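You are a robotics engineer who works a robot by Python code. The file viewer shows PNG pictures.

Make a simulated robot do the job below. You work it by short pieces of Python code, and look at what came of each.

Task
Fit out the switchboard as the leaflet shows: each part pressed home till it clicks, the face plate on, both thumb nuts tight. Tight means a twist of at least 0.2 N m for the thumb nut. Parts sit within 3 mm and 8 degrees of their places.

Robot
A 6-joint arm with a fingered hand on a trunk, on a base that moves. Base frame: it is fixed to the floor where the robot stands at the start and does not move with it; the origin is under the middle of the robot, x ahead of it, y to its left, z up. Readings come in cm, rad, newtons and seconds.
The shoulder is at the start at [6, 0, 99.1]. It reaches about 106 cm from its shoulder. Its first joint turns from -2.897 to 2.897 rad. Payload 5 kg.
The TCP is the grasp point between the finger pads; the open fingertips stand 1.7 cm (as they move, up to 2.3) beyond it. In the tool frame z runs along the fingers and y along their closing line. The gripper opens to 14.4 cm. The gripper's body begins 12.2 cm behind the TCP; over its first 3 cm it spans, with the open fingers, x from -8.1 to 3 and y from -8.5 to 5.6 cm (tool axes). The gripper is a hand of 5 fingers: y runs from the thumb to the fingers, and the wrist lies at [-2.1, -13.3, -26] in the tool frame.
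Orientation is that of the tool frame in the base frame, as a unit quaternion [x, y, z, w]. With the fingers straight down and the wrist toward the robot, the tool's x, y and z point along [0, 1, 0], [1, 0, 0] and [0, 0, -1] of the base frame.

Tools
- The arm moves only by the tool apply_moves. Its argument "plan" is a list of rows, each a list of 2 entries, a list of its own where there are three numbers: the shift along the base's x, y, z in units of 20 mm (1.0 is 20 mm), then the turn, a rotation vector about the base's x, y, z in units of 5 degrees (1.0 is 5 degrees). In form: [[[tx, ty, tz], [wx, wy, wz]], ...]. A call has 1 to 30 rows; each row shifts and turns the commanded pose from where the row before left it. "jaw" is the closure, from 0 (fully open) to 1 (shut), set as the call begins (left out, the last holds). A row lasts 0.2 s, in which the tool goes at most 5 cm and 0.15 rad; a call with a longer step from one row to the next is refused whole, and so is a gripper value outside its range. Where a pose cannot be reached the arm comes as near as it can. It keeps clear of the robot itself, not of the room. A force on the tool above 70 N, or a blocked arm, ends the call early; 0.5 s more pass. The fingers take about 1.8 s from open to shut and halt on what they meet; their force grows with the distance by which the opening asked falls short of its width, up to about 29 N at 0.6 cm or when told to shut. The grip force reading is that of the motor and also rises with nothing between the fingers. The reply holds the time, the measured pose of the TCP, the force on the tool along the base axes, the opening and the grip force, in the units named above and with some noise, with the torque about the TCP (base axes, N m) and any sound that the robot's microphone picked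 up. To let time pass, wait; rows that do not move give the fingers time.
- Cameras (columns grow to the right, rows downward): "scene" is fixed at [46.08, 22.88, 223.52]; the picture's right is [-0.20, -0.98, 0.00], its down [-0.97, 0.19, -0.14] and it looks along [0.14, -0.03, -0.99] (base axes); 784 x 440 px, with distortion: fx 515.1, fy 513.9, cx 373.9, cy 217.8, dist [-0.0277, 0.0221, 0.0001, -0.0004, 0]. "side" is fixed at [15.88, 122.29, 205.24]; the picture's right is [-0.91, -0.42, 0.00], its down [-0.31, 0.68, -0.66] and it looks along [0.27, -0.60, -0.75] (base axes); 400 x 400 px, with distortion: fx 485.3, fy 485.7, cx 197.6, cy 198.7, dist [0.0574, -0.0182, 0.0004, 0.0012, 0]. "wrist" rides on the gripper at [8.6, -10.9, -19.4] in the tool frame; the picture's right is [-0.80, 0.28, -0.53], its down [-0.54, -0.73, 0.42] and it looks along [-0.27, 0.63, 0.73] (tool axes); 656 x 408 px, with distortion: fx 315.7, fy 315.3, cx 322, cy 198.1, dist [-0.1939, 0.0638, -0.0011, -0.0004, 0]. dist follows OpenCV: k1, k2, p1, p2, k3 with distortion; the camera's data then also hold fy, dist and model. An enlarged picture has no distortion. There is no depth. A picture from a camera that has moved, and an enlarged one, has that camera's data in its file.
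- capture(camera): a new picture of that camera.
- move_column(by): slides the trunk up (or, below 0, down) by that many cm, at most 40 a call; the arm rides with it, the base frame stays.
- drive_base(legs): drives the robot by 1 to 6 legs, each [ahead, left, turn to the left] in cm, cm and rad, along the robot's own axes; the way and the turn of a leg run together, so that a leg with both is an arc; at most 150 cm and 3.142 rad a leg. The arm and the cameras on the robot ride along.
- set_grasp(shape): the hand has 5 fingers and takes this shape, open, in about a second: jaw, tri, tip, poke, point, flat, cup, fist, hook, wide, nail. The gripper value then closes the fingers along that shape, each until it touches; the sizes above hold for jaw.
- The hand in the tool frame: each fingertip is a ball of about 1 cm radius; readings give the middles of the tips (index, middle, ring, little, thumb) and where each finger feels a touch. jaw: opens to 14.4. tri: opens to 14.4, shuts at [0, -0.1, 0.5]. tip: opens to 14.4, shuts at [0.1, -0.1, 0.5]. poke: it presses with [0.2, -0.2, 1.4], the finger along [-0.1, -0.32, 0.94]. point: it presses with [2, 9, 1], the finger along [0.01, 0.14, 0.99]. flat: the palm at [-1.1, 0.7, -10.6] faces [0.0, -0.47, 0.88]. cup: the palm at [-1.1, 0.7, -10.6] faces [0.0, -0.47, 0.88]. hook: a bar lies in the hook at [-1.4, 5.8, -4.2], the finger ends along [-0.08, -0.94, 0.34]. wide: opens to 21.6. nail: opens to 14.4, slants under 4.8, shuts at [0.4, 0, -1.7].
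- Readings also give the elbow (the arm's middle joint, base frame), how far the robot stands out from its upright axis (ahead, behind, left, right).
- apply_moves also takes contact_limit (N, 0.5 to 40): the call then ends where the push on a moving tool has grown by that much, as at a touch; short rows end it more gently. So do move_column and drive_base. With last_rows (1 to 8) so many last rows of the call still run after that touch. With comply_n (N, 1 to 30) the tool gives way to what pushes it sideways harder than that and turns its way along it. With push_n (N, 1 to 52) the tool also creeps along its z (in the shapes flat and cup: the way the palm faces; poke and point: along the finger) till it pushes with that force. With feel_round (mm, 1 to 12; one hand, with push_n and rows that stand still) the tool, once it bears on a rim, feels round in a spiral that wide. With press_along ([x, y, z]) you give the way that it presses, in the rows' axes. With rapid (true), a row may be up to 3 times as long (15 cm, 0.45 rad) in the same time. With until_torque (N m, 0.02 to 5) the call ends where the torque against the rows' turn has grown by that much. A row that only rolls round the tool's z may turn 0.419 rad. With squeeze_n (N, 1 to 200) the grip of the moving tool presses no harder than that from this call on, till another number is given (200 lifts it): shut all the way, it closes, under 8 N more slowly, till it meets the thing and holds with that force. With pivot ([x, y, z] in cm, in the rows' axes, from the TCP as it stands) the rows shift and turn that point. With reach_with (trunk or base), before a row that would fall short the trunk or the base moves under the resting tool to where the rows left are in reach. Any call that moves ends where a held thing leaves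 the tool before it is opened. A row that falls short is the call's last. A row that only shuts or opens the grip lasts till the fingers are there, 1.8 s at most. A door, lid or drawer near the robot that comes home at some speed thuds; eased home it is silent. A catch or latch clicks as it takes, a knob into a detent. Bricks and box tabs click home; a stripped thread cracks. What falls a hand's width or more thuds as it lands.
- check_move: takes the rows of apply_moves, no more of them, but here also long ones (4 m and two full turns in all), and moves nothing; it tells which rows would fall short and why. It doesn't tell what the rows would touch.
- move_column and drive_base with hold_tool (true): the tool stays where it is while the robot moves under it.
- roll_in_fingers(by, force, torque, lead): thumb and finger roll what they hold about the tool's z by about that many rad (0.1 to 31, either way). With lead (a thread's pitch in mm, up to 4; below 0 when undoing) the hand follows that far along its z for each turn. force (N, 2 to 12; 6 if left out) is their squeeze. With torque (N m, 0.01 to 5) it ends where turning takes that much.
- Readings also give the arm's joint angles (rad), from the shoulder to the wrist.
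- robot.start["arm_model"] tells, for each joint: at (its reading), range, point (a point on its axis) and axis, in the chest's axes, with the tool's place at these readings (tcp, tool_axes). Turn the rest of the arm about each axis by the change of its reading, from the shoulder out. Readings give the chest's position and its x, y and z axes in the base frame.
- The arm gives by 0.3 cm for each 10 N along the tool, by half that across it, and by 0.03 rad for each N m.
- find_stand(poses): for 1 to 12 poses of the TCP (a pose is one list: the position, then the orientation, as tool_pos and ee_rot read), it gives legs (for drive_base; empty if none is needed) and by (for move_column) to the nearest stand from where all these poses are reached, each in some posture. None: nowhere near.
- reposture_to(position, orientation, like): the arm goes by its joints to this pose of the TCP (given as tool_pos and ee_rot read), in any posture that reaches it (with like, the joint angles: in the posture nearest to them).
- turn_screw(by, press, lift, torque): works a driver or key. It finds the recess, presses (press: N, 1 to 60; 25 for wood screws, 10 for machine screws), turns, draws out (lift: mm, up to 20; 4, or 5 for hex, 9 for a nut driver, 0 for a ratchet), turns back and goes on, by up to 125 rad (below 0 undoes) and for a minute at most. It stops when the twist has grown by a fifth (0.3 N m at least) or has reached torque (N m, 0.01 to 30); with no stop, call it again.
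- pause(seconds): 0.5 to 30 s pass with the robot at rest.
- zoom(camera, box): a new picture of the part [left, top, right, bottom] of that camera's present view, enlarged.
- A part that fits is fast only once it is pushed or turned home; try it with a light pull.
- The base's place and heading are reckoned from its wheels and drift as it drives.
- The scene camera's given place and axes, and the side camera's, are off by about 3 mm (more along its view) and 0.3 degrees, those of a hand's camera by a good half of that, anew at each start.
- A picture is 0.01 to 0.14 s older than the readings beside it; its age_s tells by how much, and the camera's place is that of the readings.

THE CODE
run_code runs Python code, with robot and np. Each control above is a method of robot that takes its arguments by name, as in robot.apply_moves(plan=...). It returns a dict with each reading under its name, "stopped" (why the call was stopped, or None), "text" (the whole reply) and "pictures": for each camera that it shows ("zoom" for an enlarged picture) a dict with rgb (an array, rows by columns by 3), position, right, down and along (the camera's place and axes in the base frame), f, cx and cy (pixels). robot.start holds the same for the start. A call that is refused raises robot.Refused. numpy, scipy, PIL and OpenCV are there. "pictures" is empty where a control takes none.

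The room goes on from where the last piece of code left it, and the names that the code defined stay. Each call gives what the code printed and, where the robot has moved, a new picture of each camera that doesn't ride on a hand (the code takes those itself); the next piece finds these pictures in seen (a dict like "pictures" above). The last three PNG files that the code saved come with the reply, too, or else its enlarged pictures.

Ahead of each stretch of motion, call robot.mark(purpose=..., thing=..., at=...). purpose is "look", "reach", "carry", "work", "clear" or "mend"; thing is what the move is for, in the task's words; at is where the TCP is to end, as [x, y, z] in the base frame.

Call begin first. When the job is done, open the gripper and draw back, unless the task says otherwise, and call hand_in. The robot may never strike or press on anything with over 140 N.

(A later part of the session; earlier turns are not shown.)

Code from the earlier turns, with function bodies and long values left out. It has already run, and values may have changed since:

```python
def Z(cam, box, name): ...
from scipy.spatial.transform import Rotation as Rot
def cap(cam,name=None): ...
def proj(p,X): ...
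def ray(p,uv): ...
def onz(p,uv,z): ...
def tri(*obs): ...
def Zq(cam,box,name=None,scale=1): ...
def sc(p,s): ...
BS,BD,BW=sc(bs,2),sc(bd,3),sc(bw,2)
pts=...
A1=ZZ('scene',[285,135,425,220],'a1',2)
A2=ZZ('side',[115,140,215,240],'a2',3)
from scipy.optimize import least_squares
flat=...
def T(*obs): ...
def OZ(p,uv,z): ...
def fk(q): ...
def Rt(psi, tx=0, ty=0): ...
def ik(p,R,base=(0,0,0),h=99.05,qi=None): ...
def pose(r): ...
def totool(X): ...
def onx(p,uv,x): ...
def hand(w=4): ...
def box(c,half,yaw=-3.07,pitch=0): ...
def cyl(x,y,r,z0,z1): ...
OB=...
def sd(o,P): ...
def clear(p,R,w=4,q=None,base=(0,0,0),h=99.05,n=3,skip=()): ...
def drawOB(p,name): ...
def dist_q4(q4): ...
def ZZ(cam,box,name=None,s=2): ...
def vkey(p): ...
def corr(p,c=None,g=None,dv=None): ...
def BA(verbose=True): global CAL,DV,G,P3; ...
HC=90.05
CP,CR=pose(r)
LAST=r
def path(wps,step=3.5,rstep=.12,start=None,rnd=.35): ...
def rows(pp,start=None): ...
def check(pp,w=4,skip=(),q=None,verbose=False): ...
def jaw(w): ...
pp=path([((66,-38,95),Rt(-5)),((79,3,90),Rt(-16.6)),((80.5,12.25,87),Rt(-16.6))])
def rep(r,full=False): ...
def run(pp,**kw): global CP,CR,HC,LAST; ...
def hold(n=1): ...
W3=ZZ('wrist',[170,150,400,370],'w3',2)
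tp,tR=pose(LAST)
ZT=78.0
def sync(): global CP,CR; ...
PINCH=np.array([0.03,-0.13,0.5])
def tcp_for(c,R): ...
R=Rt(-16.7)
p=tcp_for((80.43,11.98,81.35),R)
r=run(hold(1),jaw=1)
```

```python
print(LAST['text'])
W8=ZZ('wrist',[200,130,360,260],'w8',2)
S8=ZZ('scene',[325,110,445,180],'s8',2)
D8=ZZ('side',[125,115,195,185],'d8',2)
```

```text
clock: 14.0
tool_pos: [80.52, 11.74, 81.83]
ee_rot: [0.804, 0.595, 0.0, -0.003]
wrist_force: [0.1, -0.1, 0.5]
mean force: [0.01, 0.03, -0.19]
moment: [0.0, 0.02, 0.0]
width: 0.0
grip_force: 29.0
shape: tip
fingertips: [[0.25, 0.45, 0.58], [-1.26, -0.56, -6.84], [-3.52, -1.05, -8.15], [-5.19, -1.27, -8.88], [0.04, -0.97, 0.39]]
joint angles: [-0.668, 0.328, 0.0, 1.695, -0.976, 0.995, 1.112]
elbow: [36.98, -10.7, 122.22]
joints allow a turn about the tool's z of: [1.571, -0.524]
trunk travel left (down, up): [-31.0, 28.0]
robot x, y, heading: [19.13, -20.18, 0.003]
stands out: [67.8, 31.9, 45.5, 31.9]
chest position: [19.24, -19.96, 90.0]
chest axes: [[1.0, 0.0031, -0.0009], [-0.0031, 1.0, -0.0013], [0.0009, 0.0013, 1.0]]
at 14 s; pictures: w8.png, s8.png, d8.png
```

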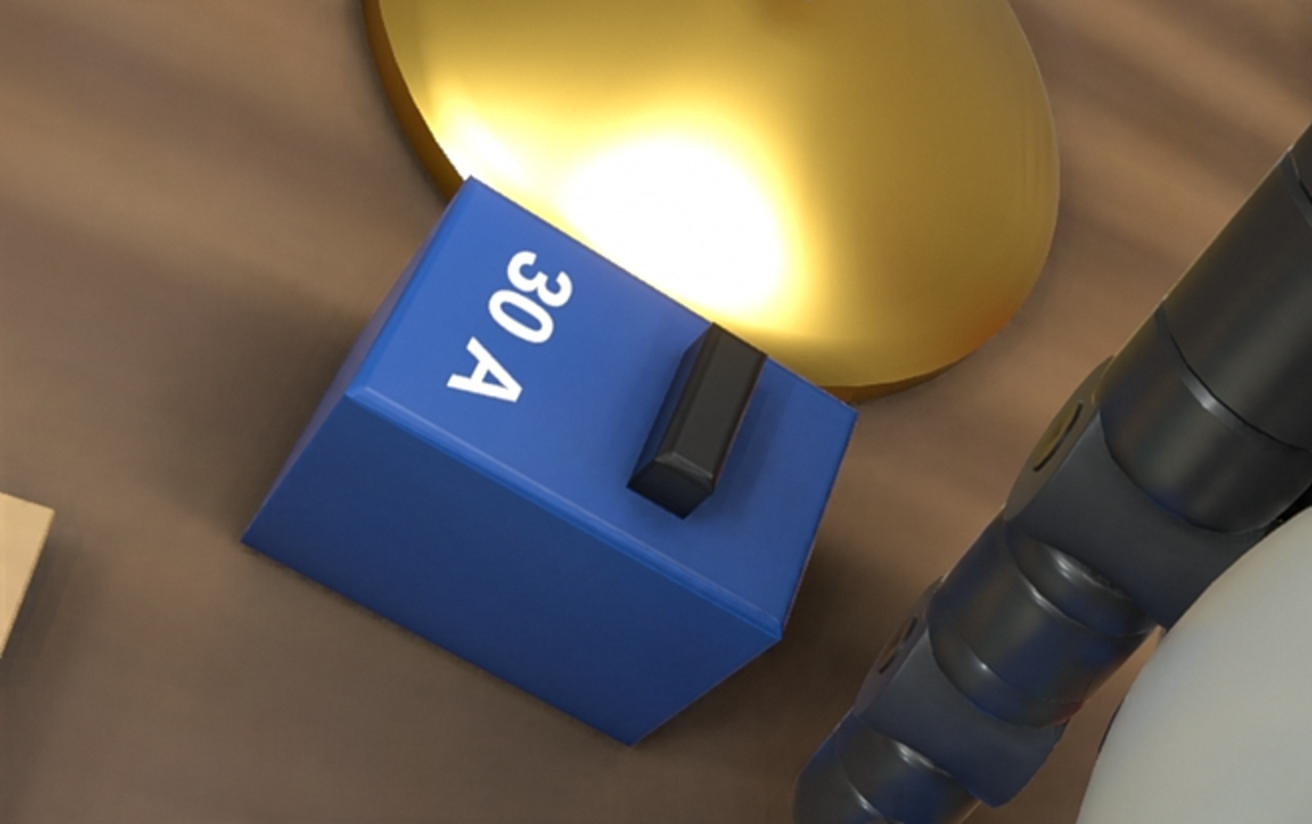

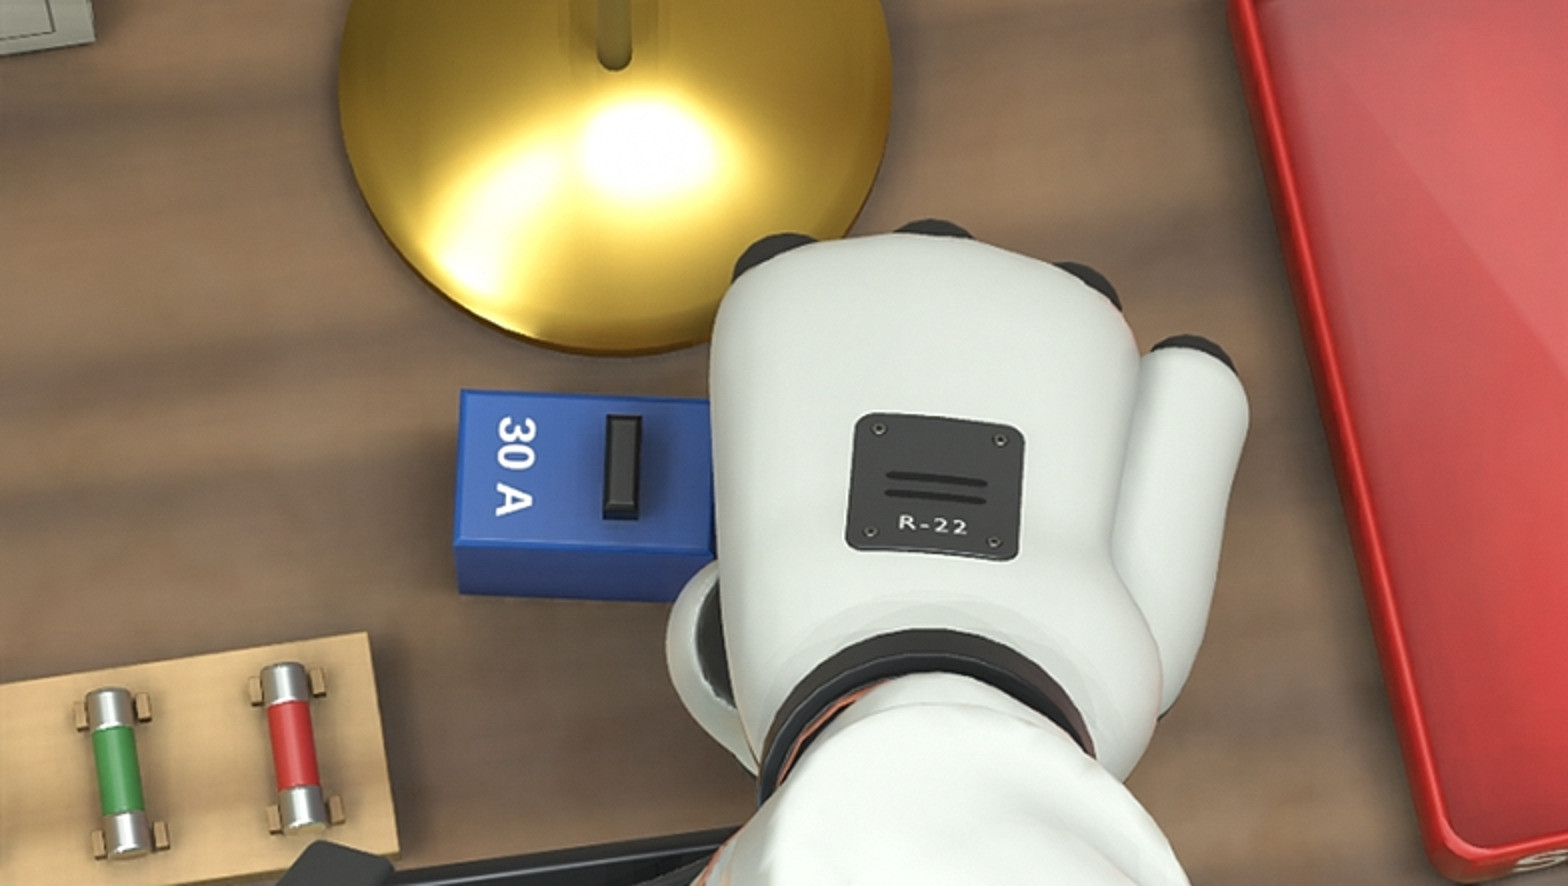

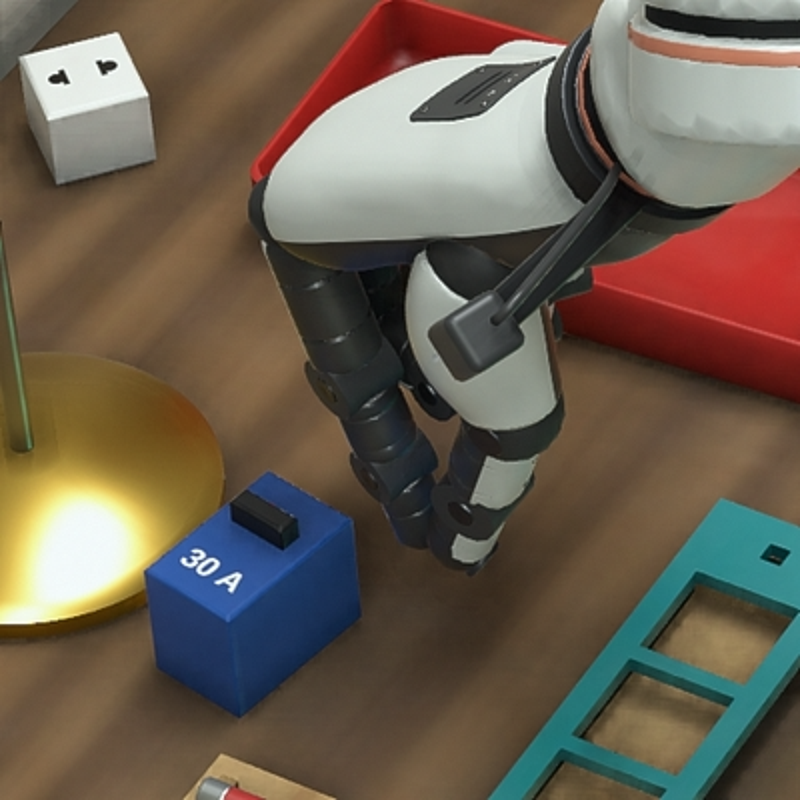

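```python
c=[OZ(W8,u,82.4) for u in [(470,176),(858,410),(781,638),(347,394)]]
print(np.array(c), OZ(W8,(243,541),78.04),OZ(W8,(629,745),78.04), OZ(S8,(461,390),82.4),OZ(S8,(454,543),82.4))
cb=np.mean(c,0); d=(c[0]-c[1])+(c[3]-c[2]); yb=np.degrees(np.arctan2(d[1],d[0]))-90; print(cb,yb)
robot.mark(purpose='mend',thing='breaker',at=[float(cb[0]),float(cb[1]),81.6])
r=run(path([(CP+[0,0,4.5],CR)],step=2))
r=robot.set_grasp(shape='tri'); LAST=r; rep(r); print(r['fingertips'])
R=Rt(yb)
r=run(path([(np.r_[cb[:2],86.3],R)],step=1.0),jaw=jaw(5.8)); print(r['fingertips'])
W9=ZZ('wrist',[200,170,400,350],'w9',2)
```

```text
[[87.27 18.53 82.4 ]
 [85.94 12.92 82.4 ]
 [82.41 13.76 82.4 ]
 [83.8  19.38 82.4 ]] [83.82 19.36 78.04] [82.43 13.77 78.04] [87.13 18.59 82.4 ] [83.72 19.42 82.4 ]
[84.86 16.15 82.4 ] -13.661885516446176
t 15.1 pos [80.58 11.82 86.37] err [ 0.03 -0.09  0.02] [ 0.28  0.21 -0.29] F [0.7, -0.9, -0.1] M [-0.04, 0.02, -0.01] w 0.0 g 28.8 tips [0.25 0.45 0.58] [-0.05 -0.88  0.41] stop None
   > joints allow a turn about the tool's z of: [1.396, -2.793]
t 16.0 pos [80.6  11.82 86.34] err [ 0.05 -0.09 -0.01] [ 0.28  0.21 -0.29] F [0.6, -0.6, 0.0] M [-0.03, 0.01, -0.01] w 13.52 g 0.1 tips [0.8  7.81 0.58] [ 0.01 -7.97  0.41] stop None
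[[0.8, 7.81, 0.58], [-1.27, 7.69, 0.66], [-3.49, -0.88, -8.42], [-5.24, -1.21, -9.19], [0.01, -7.97, 0.41]]
t 18.0 pos [84.81 15.95 86.23] err [-0.05 -0.2  -0.07] [ 0.36  0.28 -0.4 ] F [-0.1, -0.3, 0.5] M [0.01, -0.02, -0.02] w 5.98 g 0.0 tips [1.29 3.97 0.56] [-0.04 -4.12  0.38] stop None
   > joints allow a turn about the tool's z of: [1.047, -2.269]
[[1.29, 3.97, 0.56], [-1.24, 4.02, 0.45], [-3.52, -0.98, -7.8], [-5.1, -1.15, -8.72], [-0.04, -4.12, 0.38]]
at 18 s; pictures: scene, side, w9.png
```

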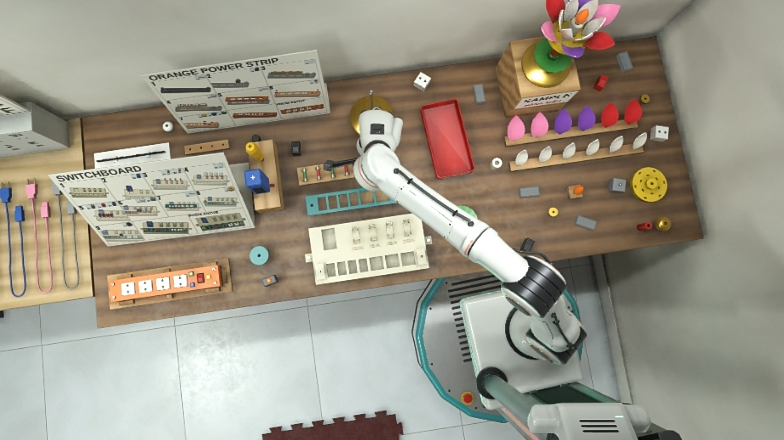

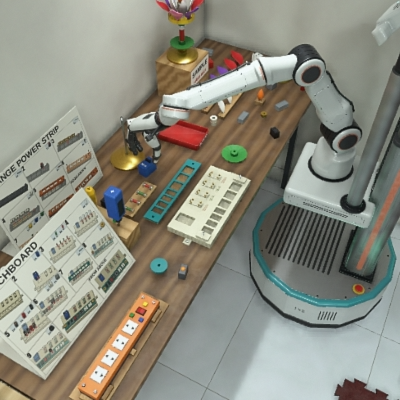

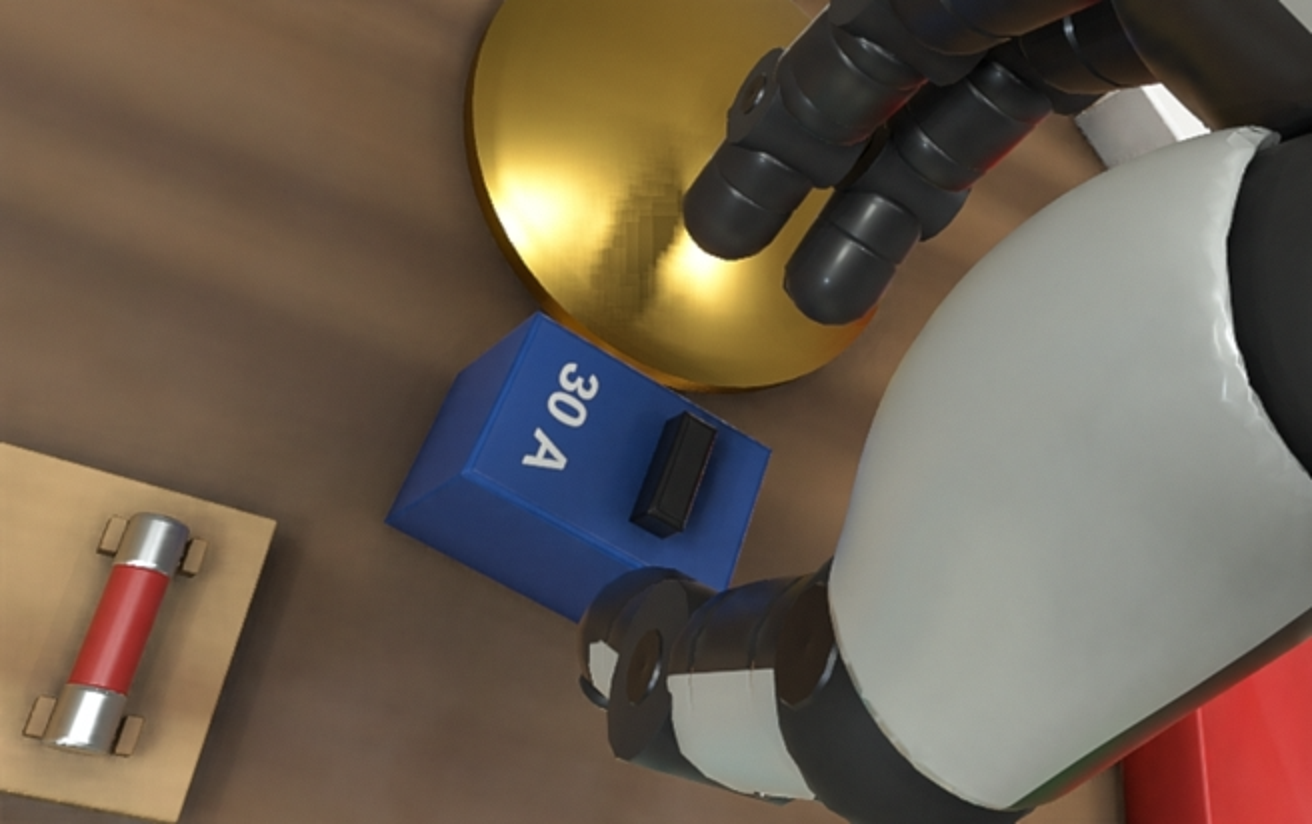

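```python
c=[OZ(W9,u,82.4) for u in [(538,311),(771,450),(464,472)]]; print(np.array(c),(c[1]+c[2])/2)
CP=CP+[0,-0.17,-0.03]; CR=Rot.from_rotvec(np.radians([.3,.23,-.33])).as_matrix()@CR
PT=np.array([0,-0.07,0.45])
R=Rt(yb); p=np.array([cb[0],cb[1],81.3])-R@PT
r=run(path([(p+[0,0,2],R),(p,R)],step=1.5))
r=run(hold(1),jaw=1,squeeze_n=12); print(r['fingertips'])
W9=ZZ('wrist',[220,170,400,350],'w9',2)
```

```text
[[87.19 18.65 82.4 ]
 [85.78 13.09 82.4 ]
 [83.76 19.47 82.4 ]] [84.77 16.28 82.4 ]
t 19.4 pos [84.96 16.26 81.65] err [ 0.04  0.13 -0.1 ] [ 0.3  -0.2   0.01] F [0.2, 0.5, 0.0] M [-0.01, 0.01, 0.04] w 5.98 g 0.0 tips [1.2  3.84 0.64] [-0.04 -4.12  0.38] stop None
   > joints allow a turn about the tool's z of: [1.047, -0.698]
t 21.1 pos [84.95 16.25 81.66] err [ 0.03  0.12 -0.09] [ 0.3  -0.2   0.01] F [0.2, 0.3, 0.3] M [0.0, -0.01, -0.01] w 2.99 g 12.2 tips [1.34 2.3  0.54] [-0.11 -2.9   0.32] stop None
   > mean force: [0.23, -0.05, 0.52]
   > touch: [[1.18, 1.52, 0.63], [-1.26, 1.61, 0.53], -, -, [-0.03, -2.0, 0.37]]
   > joints allow a turn about the tool's z of: [1.047, -0.698]
[[1.34, 2.3, 0.54], [-1.22, 2.36, 0.49], [-3.53, -0.97, -8.13], [-5.12, -1.18, -9.03], [-0.11, -2.9, 0.32]]
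at 21 s; pictures: scene, side, w9.png
```

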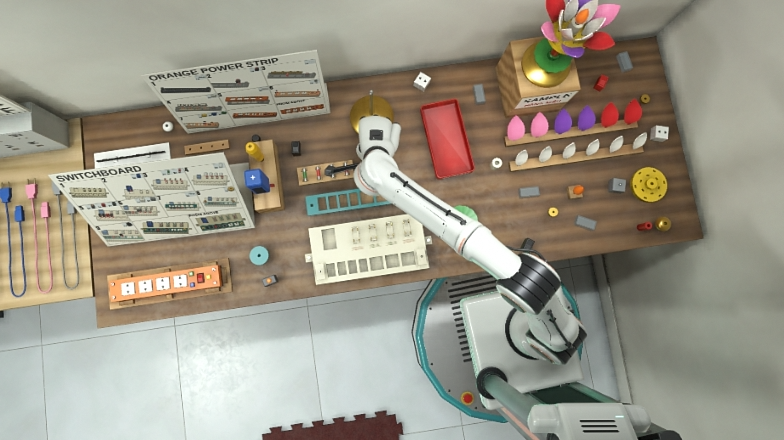

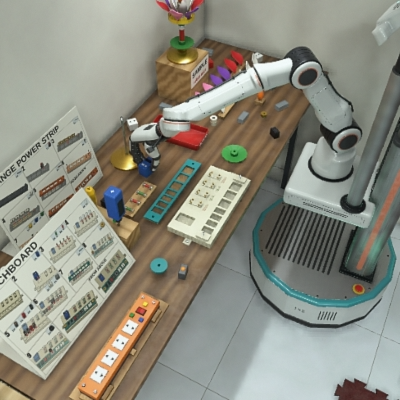

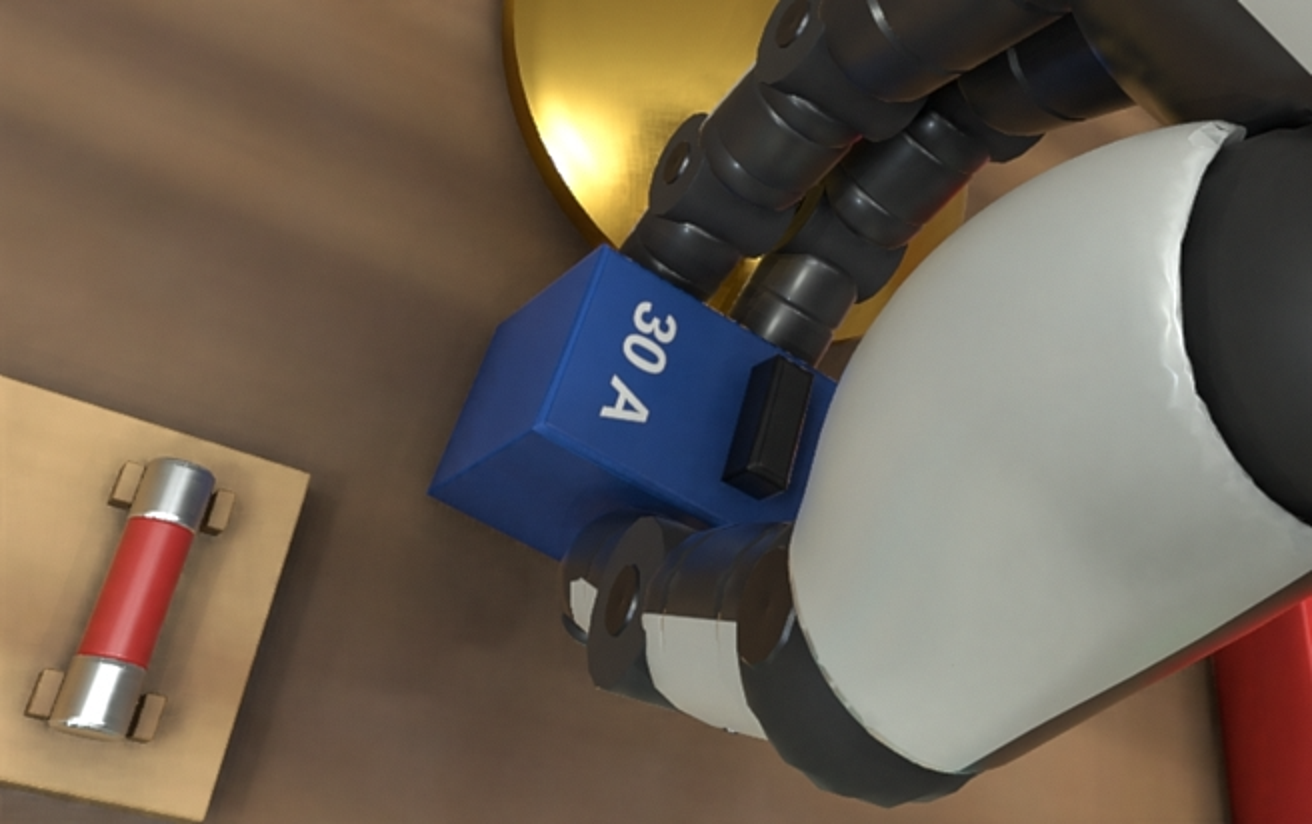

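```python
def boardframe():
    global BO,BRm,ZB,BY
    c=np.array([P3[k] for k in('FL','FR','NR','NL')]); BO=c.mean(0); ZB=BO[2]
    d=(c[0]-c[1])+(c[3]-c[2]); BY=np.degrees(np.arctan2(d[1],d[0]))-90; BRm=Rot.from_rotvec([0,0,np.radians(BY)]).as_matrix()
def tob(X): return (np.array(X)-BO)@BRm
def fromb(x): return BO+np.array(x,float)@BRm.T
boardframe(); print(BO,BY,tob([P3[k] for k in('FL','FR','NR','NL','studL','studR')]))
pk={'brk':[(257,235),(398,214),(427,437),(287,458)],'1':[(311,605),(398,593),(416,733),(329,747)],'2':[(427,589),(514,576),(533,716),(445,730)],'3':[(543,571),(630,559),(649,699),(561,713)],'4':[(658,554),(745,542),(765,682),(678,696)],'5':[(774,537),(916,516),(935,657),(794,678)],'6':[(943,513),(1084,491),(1105,632),(963,653)],'7':[(1113,487),(1254,466),(1275,607),(1134,628)]}
PK={}
for k,v in pk.items():
    c=tob([OZ(BS,u,ZB) for u in v]); PK[k]=c.mean(0); print(k,PK[k],'size',(c[0,0]+c[1,0]-c[2,0]-c[3,0])/2,(c[0,1]+c[3,1]-c[1,1]-c[2,1])/2)
fh={'f1':[(582,207),(654,197),(679,378),(606,388)],'f2':[(764,181),(836,171),(863,351),(790,361)],'f3':[(947,154),(1020,144),(1047,323),(974,334)],'f4':[(1130,127),(1203,117),(1231,296),(1158,307)]}
for k,v in fh.items():
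    c=tob([OZ(BS,u,ZB+.2) for u in v]); PK[k]=c.mean(0); print(k,PK[k],'size',(c[0,0]+c[1,0]-c[2,0]-c[3,0])/2,(c[0,1]+c[3,1]-c[1,1]-c[2,1])/2)
def vdepth(p,top,bot,z):
    X=OZ(p,top,z); zs=np.linspace(-3,3,601); e=np.linalg.norm(proj(corr(p),X+np.outer(zs,[0,0,1]))-bot,axis=1); return zs[e.argmin()],e.min()
print('depth',vdepth(BW,(159,338),(166,375),ZB),vdepth(BW,(324,450),(330,486),ZB),vdepth(BD,(238,680),(237,716),ZB),'board',vdepth(BW,(853,468),(850,522),ZB),vdepth(BD,(631,1099),(629,1155),ZB))
def shiftOB(d):
    for k,o in OB.items(): OB[k]=(o[0],o[1]+d,*o[2:])
shiftOB(np.array([-.3,-.45,.38]))
robot.mark(purpose='carry',thing='breaker',at=[61.5,32,84])
Rp=Rt(BY+90); pb=fromb(PK['brk']); 
pp=path([(CP+[-.3,0,5],CR),((72,25,89),Rt(35)),(np.r_[pb[:2],87.5],Rp),(np.r_[pb[:2],85.5],Rp)],step=3)
check(pp,4); print(robot.check_move(plan=rows(pp))['text'].split('\n')[0])
```

```text
[57.08 22.05 80.24] -3.025333155826587 [[  7.88  15.78  -0.  ]
 [  7.85 -15.77   0.01]
 [ -7.85 -15.79  -0.  ]
 [ -7.88  15.78  -0.  ]
 [ -4.5   14.11   2.36]
 [ -4.53 -14.07   2.39]]
brk [ 4.08 10.49  0.  ] size 5.834766935854939 3.660873290405508
1 [-4.5 11.1  0. ] size 3.6272674347854195 2.2482460188720506
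2 [-4.51  8.09  0.  ] size 3.6175945518587294 2.2640742660757494
3 [-4.51  5.09  0.  ] size 3.6313967700944763 2.26377512703624
4 [-4.51  2.1   0.  ] size 3.6381479375870978 2.2525681959170756
5 [-4.5  -1.61  0.  ] size 3.6377694497353716 3.666099522254453
6 [-4.51 -5.99  0.  ] size 3.6305240082408314 3.671394836930895
7 [ -4.51 -10.41   0.  ] size 3.646764673336535 3.6602684902246345
f1 [4.08 2.97 0.2 ] size 4.735315487733734 1.8863927752044605
f2 [ 4.07 -1.8   0.2 ] size 4.719502419387156 1.8882047856112438
f3 [ 4.08 -6.59  0.2 ] size 4.710998725291859 1.9047954761748636
f4 [  4.08 -11.39   0.2 ] size 4.717170982416429 1.9067022955461352
depth (np.float64(-1.22), np.float64(5.258975397039509)) (np.float64(-1.32), np.float64(3.3761725630513375)) (np.float64(-1.45), np.float64(2.6967930415286507)) board (np.float64(-2.4699999999999998), np.float64(0.18263545463523476)) (np.float64(-2.34), np.float64(0.41011125584800756))
rows 18 ikerr 0.00 maxdq 0.20 min|q6| 0.71 qend [-0.8   0.32  1.62  0.35  0.92 -1.3 ] [(1.0, 'rodfoot', 'tip', (85, 16, 83)), (3.9, 'rod', 'curl', (85, 16, 83)), (5.5, 'board', 'idx', (62, 32, 86)), (5.5, 'table', 'idx', (85, 16, 83))]
every row is in reach
at 21 s; pictures: scene, side
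```

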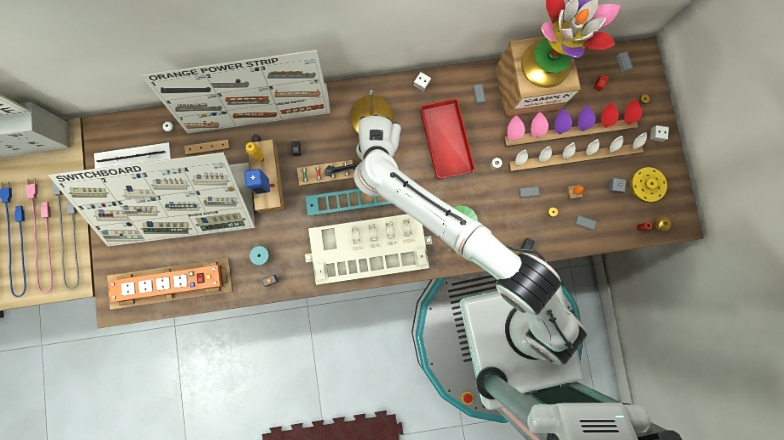

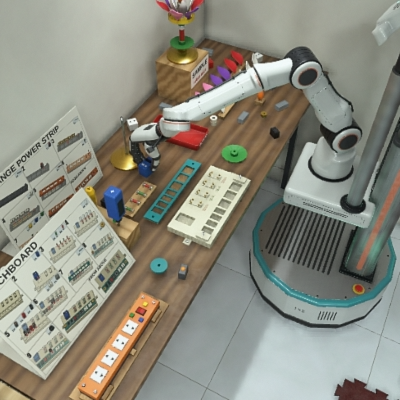

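```python
r=run(pp); print(r['fingertips'])
w=cap('wrist','w')
V1=ZZ('wrist',[230,200,370,340],'v1',2)
V2=ZZ('wrist',[30,200,330,408],'v2',2)
```

```text
t 25.2 pos [61.68 32.39 85.59] err [-0.02  0.08  0.09] [0.12 0.23 0.16] F [-0.2, -0.3, -0.2] M [0.01, 0.0, -0.05] w 3.04 g 11.8 tips [1.34 2.3  0.54] [ 0.02 -2.88  0.31] stop None
   > touch: [[1.31, 1.4, 0.67], [-1.21, 1.63, 0.48], -, -, [0.01, -2.03, 0.42]]
   > joints allow a turn about the tool's z of: [0.524, -1.396]
[[1.34, 2.3, 0.54], [-1.13, 2.4, 0.53], [-3.59, -0.71, -9.33], [-5.17, -0.81, -9.98], [0.02, -2.88, 0.31]]
at 25 s; pictures: scene, side, w.png, v1.png, v2.png
```

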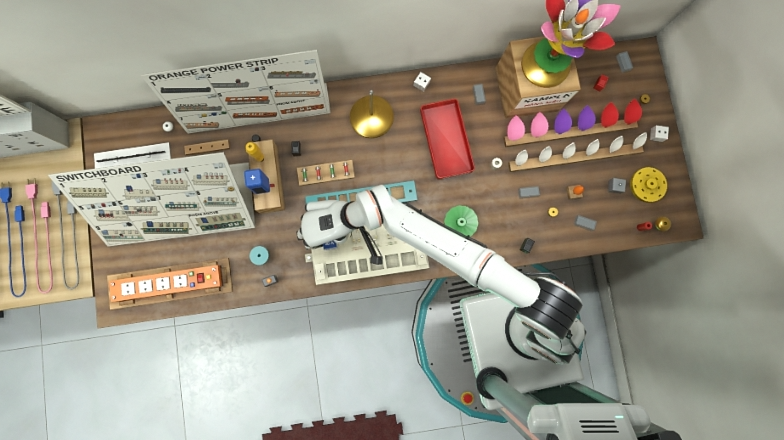

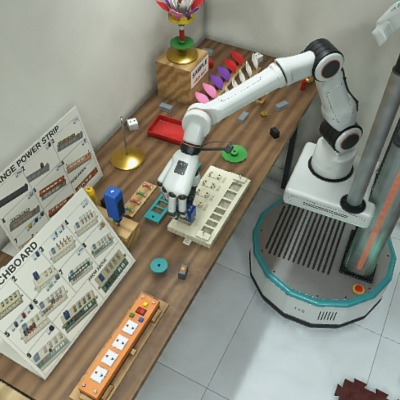

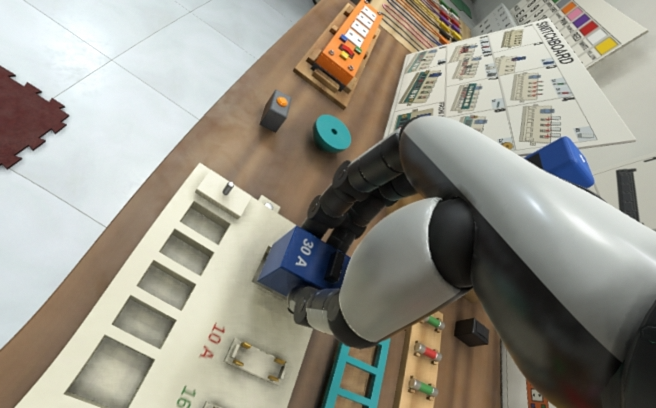

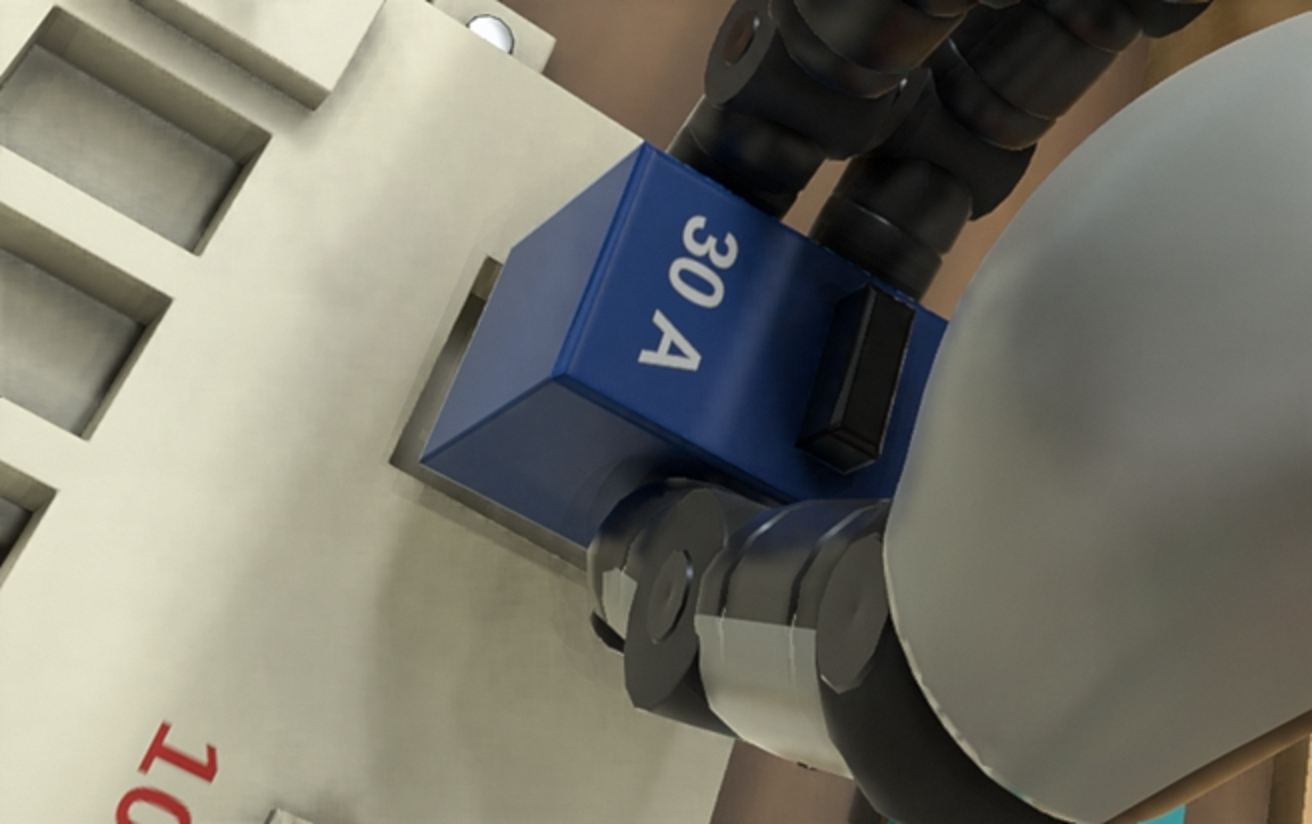

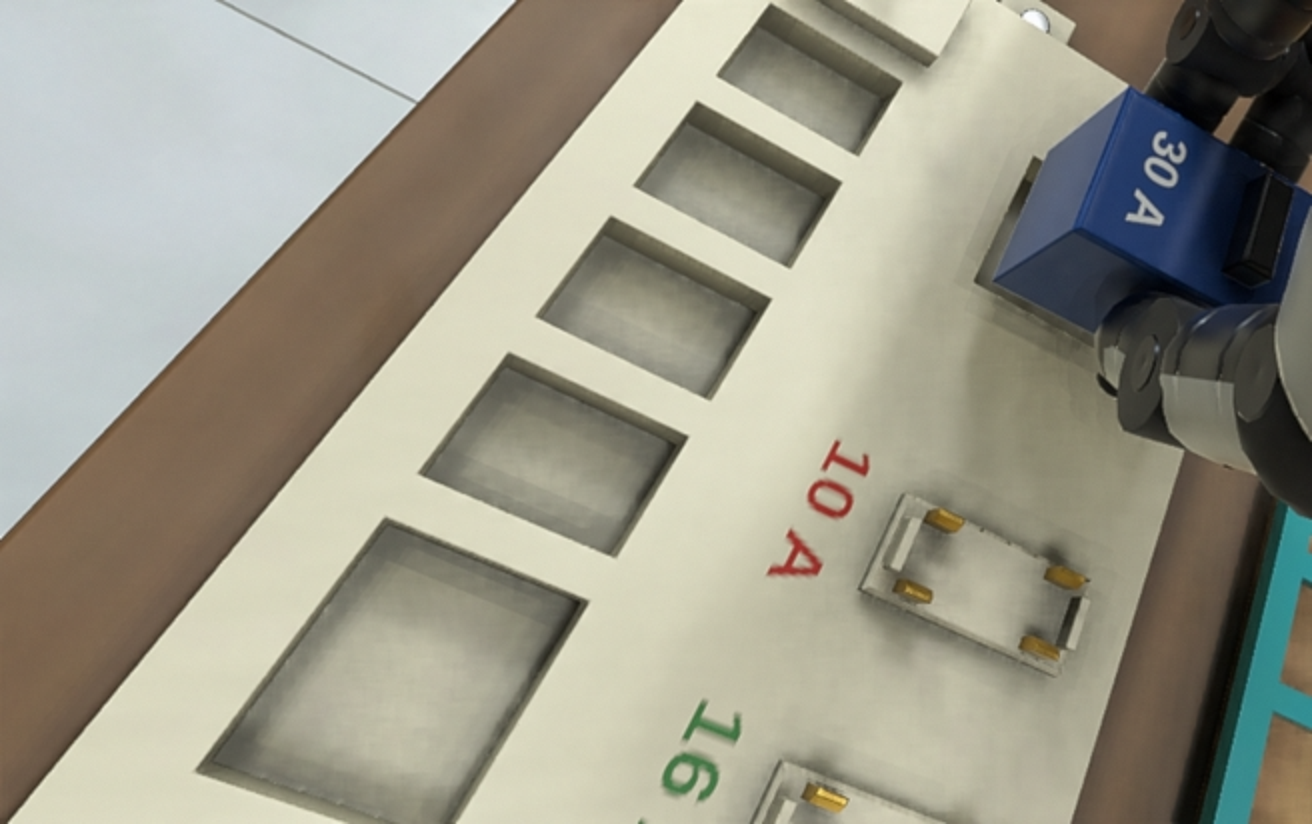

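```python
def addp(k,*obs,flat0=True):
    if k not in pts:
        pts[k]=[]
        if flat0: flat[0].append(k)
    pts[k]+=list(obs)
names=['FL','FR','NR','NL']
vv={'1':[(902,82),(860,156),(717,75),(772,3)],'2':[(842,182),(791,269),(634,186),(697,101)],'3':[(772,298),(710,400),(536,316),(610,216)],'4':[(689,436),(614,558),(419,473),(509,352)],'5':[(589,600),None,(196,771),(385,517)]}
dd={'2':[(563,832),(604,771),(733,822),(695,885)],'4':[(670,668),(707,611),(835,661),(799,721)],'5':[(722,591),(783,498),(908,546),(849,640)]}
for k,v in vv.items():
    for j,u in enumerate(v):
        if u is None: continue
        addp('p'+k+names[j],(BS,pk[k][j]),(V2,u))
        if k in dd: addp('p'+k+names[j],(BD,dd[k][j]))
addp('pbNL',(BS,pk['brk'][3]),(V1,(488,255)),(BD,(371,862)))
addp('pbNR',(BS,pk['brk'][2]),(V1,(387,463)),(BD,(438,760)))
BA(); boardframe(); print(BO,BY)
print('pocket near corners',tob(P3['pbNL']),tob(P3['pbNR']),tob(OZ(V1,(488,255),ZB)),tob(OZ(V1,(387,463),ZB)))
def fitbox(dims,obs,c0,yaw0,lines=(),zs=0.05,ts=1.5,fitdims=False,verbose=True):
    # c0: centre of the bottom face; obs: (pic, corner signs (sx,sy,top), uv); lines: (pic, cornerA, cornerB, uv on that edge)
    def P(x,s):
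        d=x[6:9] if fitdims else dims
        R=Rot.from_euler('z',x[3],degrees=True).as_matrix(); R=Rot.from_rotvec(np.radians([x[4],x[5],0])).as_matrix()@R
        return x[:3]+R@(np.array([s[0]*d[0]/2,s[1]*d[1]/2,s[2]*d[2]]))
    Q={id(o[0]):corr(o[0]) for o in list(obs)+list(lines)}
    def f(x):
        res=[]
        for p,s,uv in obs:
            q=Q[id(p)];X=P(x,s); res+=list((proj(q,X)[0]-uv)*((X-q['position'])@q['along'])/q['f']/(.02 if p['cam']=='wrist' else .05))
        for p,a,b,uv in lines:
            q=Q[id(p)];X=P(x,a); A,B=proj(q,[X,P(x,b)]); t=(B-A)/np.linalg.norm(B-A); e=np.array(uv)-A
            res.append((e[0]*t[1]-e[1]*t[0])*((X-q['position'])@q['along'])/q['f']/(.02 if p['cam']=='wrist' else .05))
        res+=[(x[2]-c0[2])/zs,x[4]/ts,x[5]/ts]
        if fitdims: res+=list((x[6:9]-dims)/.1)
        return np.array(res)
    x0=np.r_[c0,yaw0,0,0,dims if fitdims else []]
    s=least_squares(f,x0)
    if verbose: print('fit',s.x,'res',np.round(s.fun,1))
    return s.x
x=fitbox(np.array([3.58,5.77,4.36]),[(W8,(1,1,1),(470,176)),(W8,(1,-1,1),(858,410)),(W8,(-1,-1,1),(781,638)),(W8,(-1,1,1),(347,394)),(W8,(-1,1,0),(243,541)),(W8,(-1,-1,0),(629,745)),(S8|{},(1,1,1),(461,390)),(S8,(-1,1,1),(454,543)),(S8,(-1,1,0),(459,593))],(84.8,16.2,ZT),-13.6,fitdims=True,ts=.01)
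DB=x[6:9]
x=fitbox(DB,[(W9,(1,1,1),(605,243)),(W9,(-1,1,1),(540,426)),(W9,(-1,1,0),(428,493)),(W9,(1,1,0),(500,327))],(84.8,16.2,x[2]),-13.6,lines=[(W9,(1,1,1),(1,-1,1),(836,381)),(W9,(-1,1,0),(-1,-1,0),(560,560))])
dz=x[2]-81.66
x=fitbox(DB,[(V1,(1,1,1),(645,141)),(V1,(-1,1,1),(558,376)),(V1,(-1,1,0),(419,461)),(V1,(1,1,0),(512,249))],(61.7,32.3,85.59+dz),87,lines=[(V1,(1,1,1),(1,-1,1),(947,321)),(V1,(-1,1,0),(-1,-1,0),(585,548))])
print('in board frame',tob(x[:3]),'pocket',PK['brk'],'yaw',x[3]-90-BY)
```

```text
{'scene': array([ 0.35,  0.14,  0.33, -0.22, -0.24,  0.32]), 'side': array([-0.07, -0.38, -0.33, -0.17, -0.1 ,  0.12]), 'wrist': array([-0.2 , -0.16, -0.3 , -0.22,  0.18,  0.07])} {0: array([ 0.03, -0.26,  0.06])}
  view [ 23.55 -21.2  129.09] [ 0.02 -0.02 -0.03  0.06  0.01 -0.  ]
  view [ 42.63 -41.23 120.05] [-0.01  0.    0.03 -0.1   0.06  0.03]
  view [ 52.7   22.05 104.91] [-0.05  0.03 -0.   -0.02 -0.08 -0.03]
  view [ 72.45  23.93 106.27] [ 0.03 -0.02 -0.    0.01  0.04  0.01]
big boxNL scene [0.12 0.01]
[57.11 22.27 80.43] -3.1436676080636374
pocket near corners [ 1.16 12.32  0.  ] [ 1.16  8.65 -0.  ] [ 1.18 12.34  0.  ] [1.15 8.64 0.  ]
fit [ 84.88  16.34  78.08 -13.67  -0.    -0.     3.6    5.79   4.38] res [-0.1  0.1 -0.   1.2 -0.1 -1.2  0.1  0.5 -1.1  1.2  0.1 -0.2 -0.2 -2.5 -0.  -0.8  0.7 -1.   1.6 -0.  -0.   0.2  0.2  0.2]
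fit [ 84.73  16.36  78.04 -12.12   0.33   0.85] res [ 1.9  0.1 -1.6 -0.   0.6  0.5 -0.9 -0.3 -0.8  0.4 -0.7  0.2  0.6]
fit [61.72 32.2  81.9  88.24 -0.56 -0.54] res [ 2.1 -0.7 -1.6  0.2 -0.4  1.4 -0.2 -0.8 -1.2  0.5 -1.6 -0.4 -0.4]
in board frame [ 4.06 10.17  1.46] pocket [ 4.08 10.49  0.  ] yaw 1.3870963906925766
at 25 s; pictures: none, as the robot has not moved
```

```python
def adjust(c_now,c_goal,dyaw=0,dtilt=(0,0)):
    # move so that the point c_now (riding with the tool) ends at c_goal, turned by dyaw
    tp,tR=pose(LAST); dR=Rot.from_rotvec(np.radians([dtilt[0],dtilt[1],dyaw])).as_matrix()
    return CP+(np.array(c_goal)+dR@(tp-np.array(c_now))-tp), dR@CR
p,R=adjust(x[:3],fromb(PK['brk']+[0,0,.25]),-1.39)
r=run(path([(p,R)],step=.7))
V1=ZZ('wrist',[240,210,350,310],'v1',2)
D1=ZZ('side',[160,180,215,235],'d1',2)
```

```text
t 26.1 pos [61.74 32.61 84.31] err [-0.   -0.02  0.02] [0.   0.11 0.06] F [-1.3, 0.5, -0.9] M [0.02, -0.02, 0.02] w 3.01 g 12.1 tips [1.2  2.28 0.61] [ 0.14 -2.97  0.39] stop None
   > touch: [[1.26, 1.62, 0.59], [-1.3, 1.65, 0.5], -, -, [0.05, -2.04, 0.38]]
   > joints allow a turn about the tool's z of: [0.349, -1.396]
at 26 s; pictures: scene, side, v1.png, d1.png
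```

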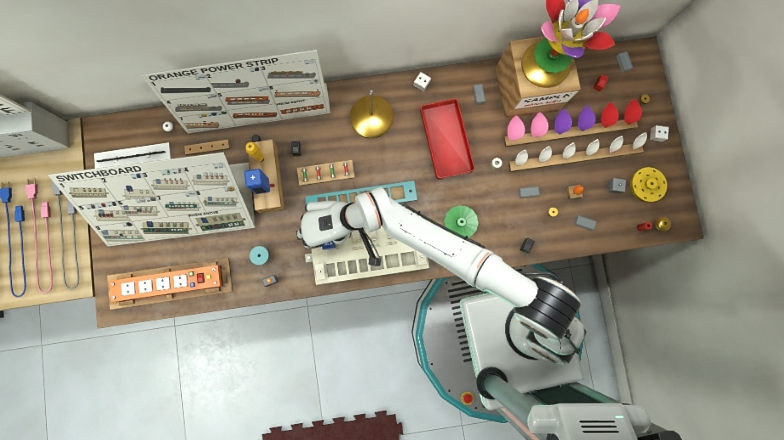

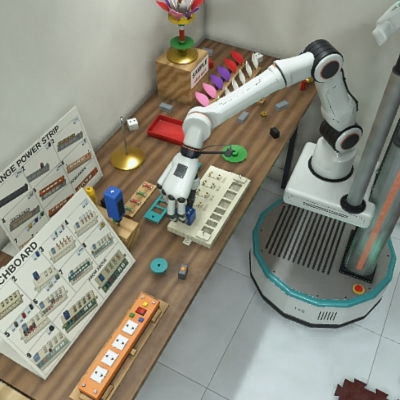

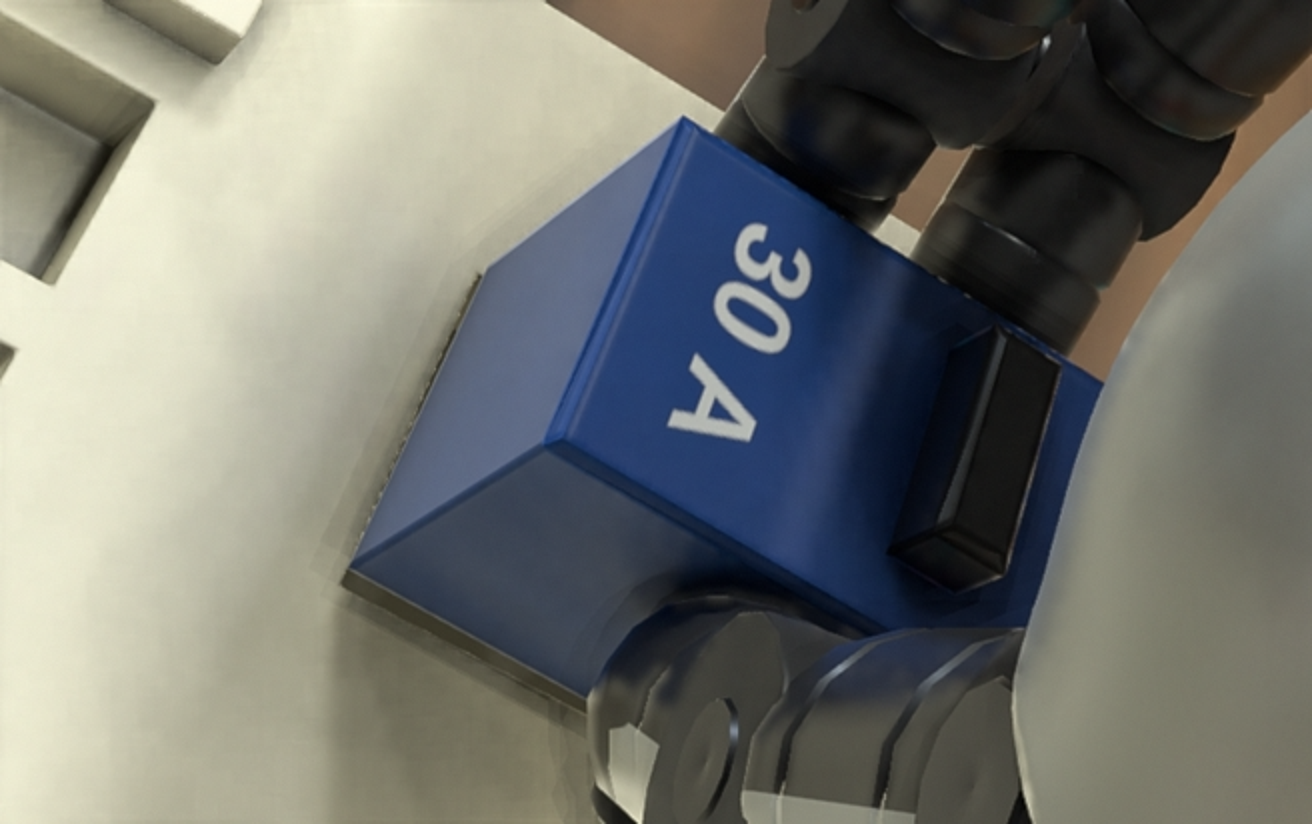

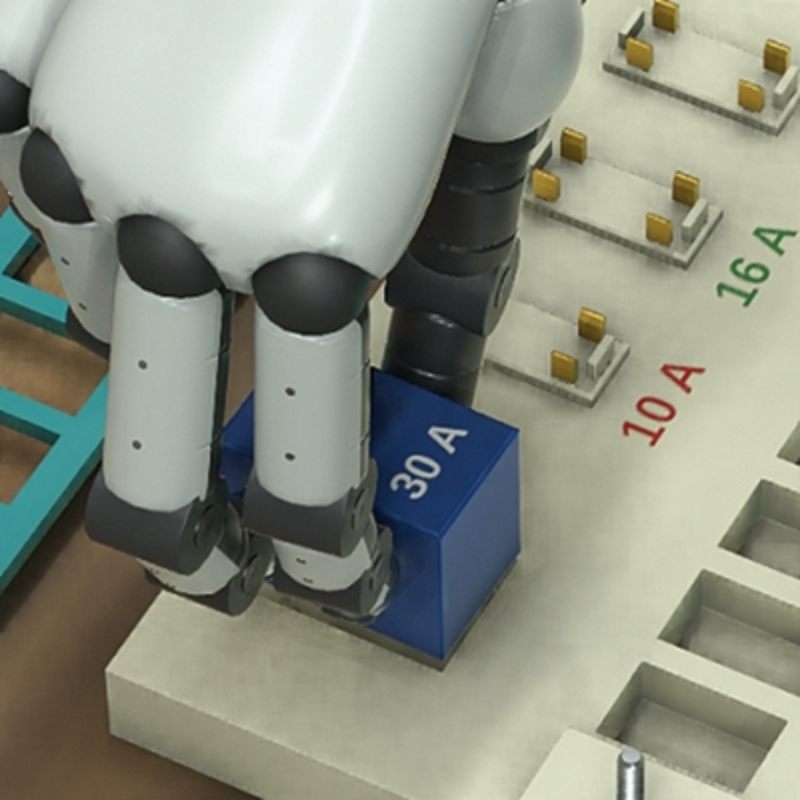

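```python
robot.mark(purpose='work',thing='breaker',at=[61.74,32.61,82.7])
r=run(path([(CP+[0,0,-1.9],CR)],step=.25),contact_limit=6)
V1=ZZ('wrist',[240,210,350,310],'v1',2)
```

```text
t 28.6 pos [61.89 32.78 82.69] err [0.15 0.15 0.3 ] [0.12 0.11 0.06] F [-0.7, 0.3, 0.0] M [0.06, -0.03, 0.03] w 3.02 g 11.8 tips [1.2  2.28 0.61] [ 0.03 -2.92  0.41] stop stopped in row 9: the force on the tool changed by as much as was asked; the commanded pose now lies on the row's line, as far along as the tool got
   > touch: [[1.21, 1.51, 0.59], [-1.27, 1.57, 0.48], -, -, [0.03, -2.01, 0.39]]
   > joints allow a turn about the tool's z of: [0.349, -1.396]
   > heard: snap
   > stopped in row 9: the force on the tool changed by as much as was asked; the commanded pose now lies on the row's line, as far along as the tool got
at 29 s; pictures: scene, side, v1.png
```

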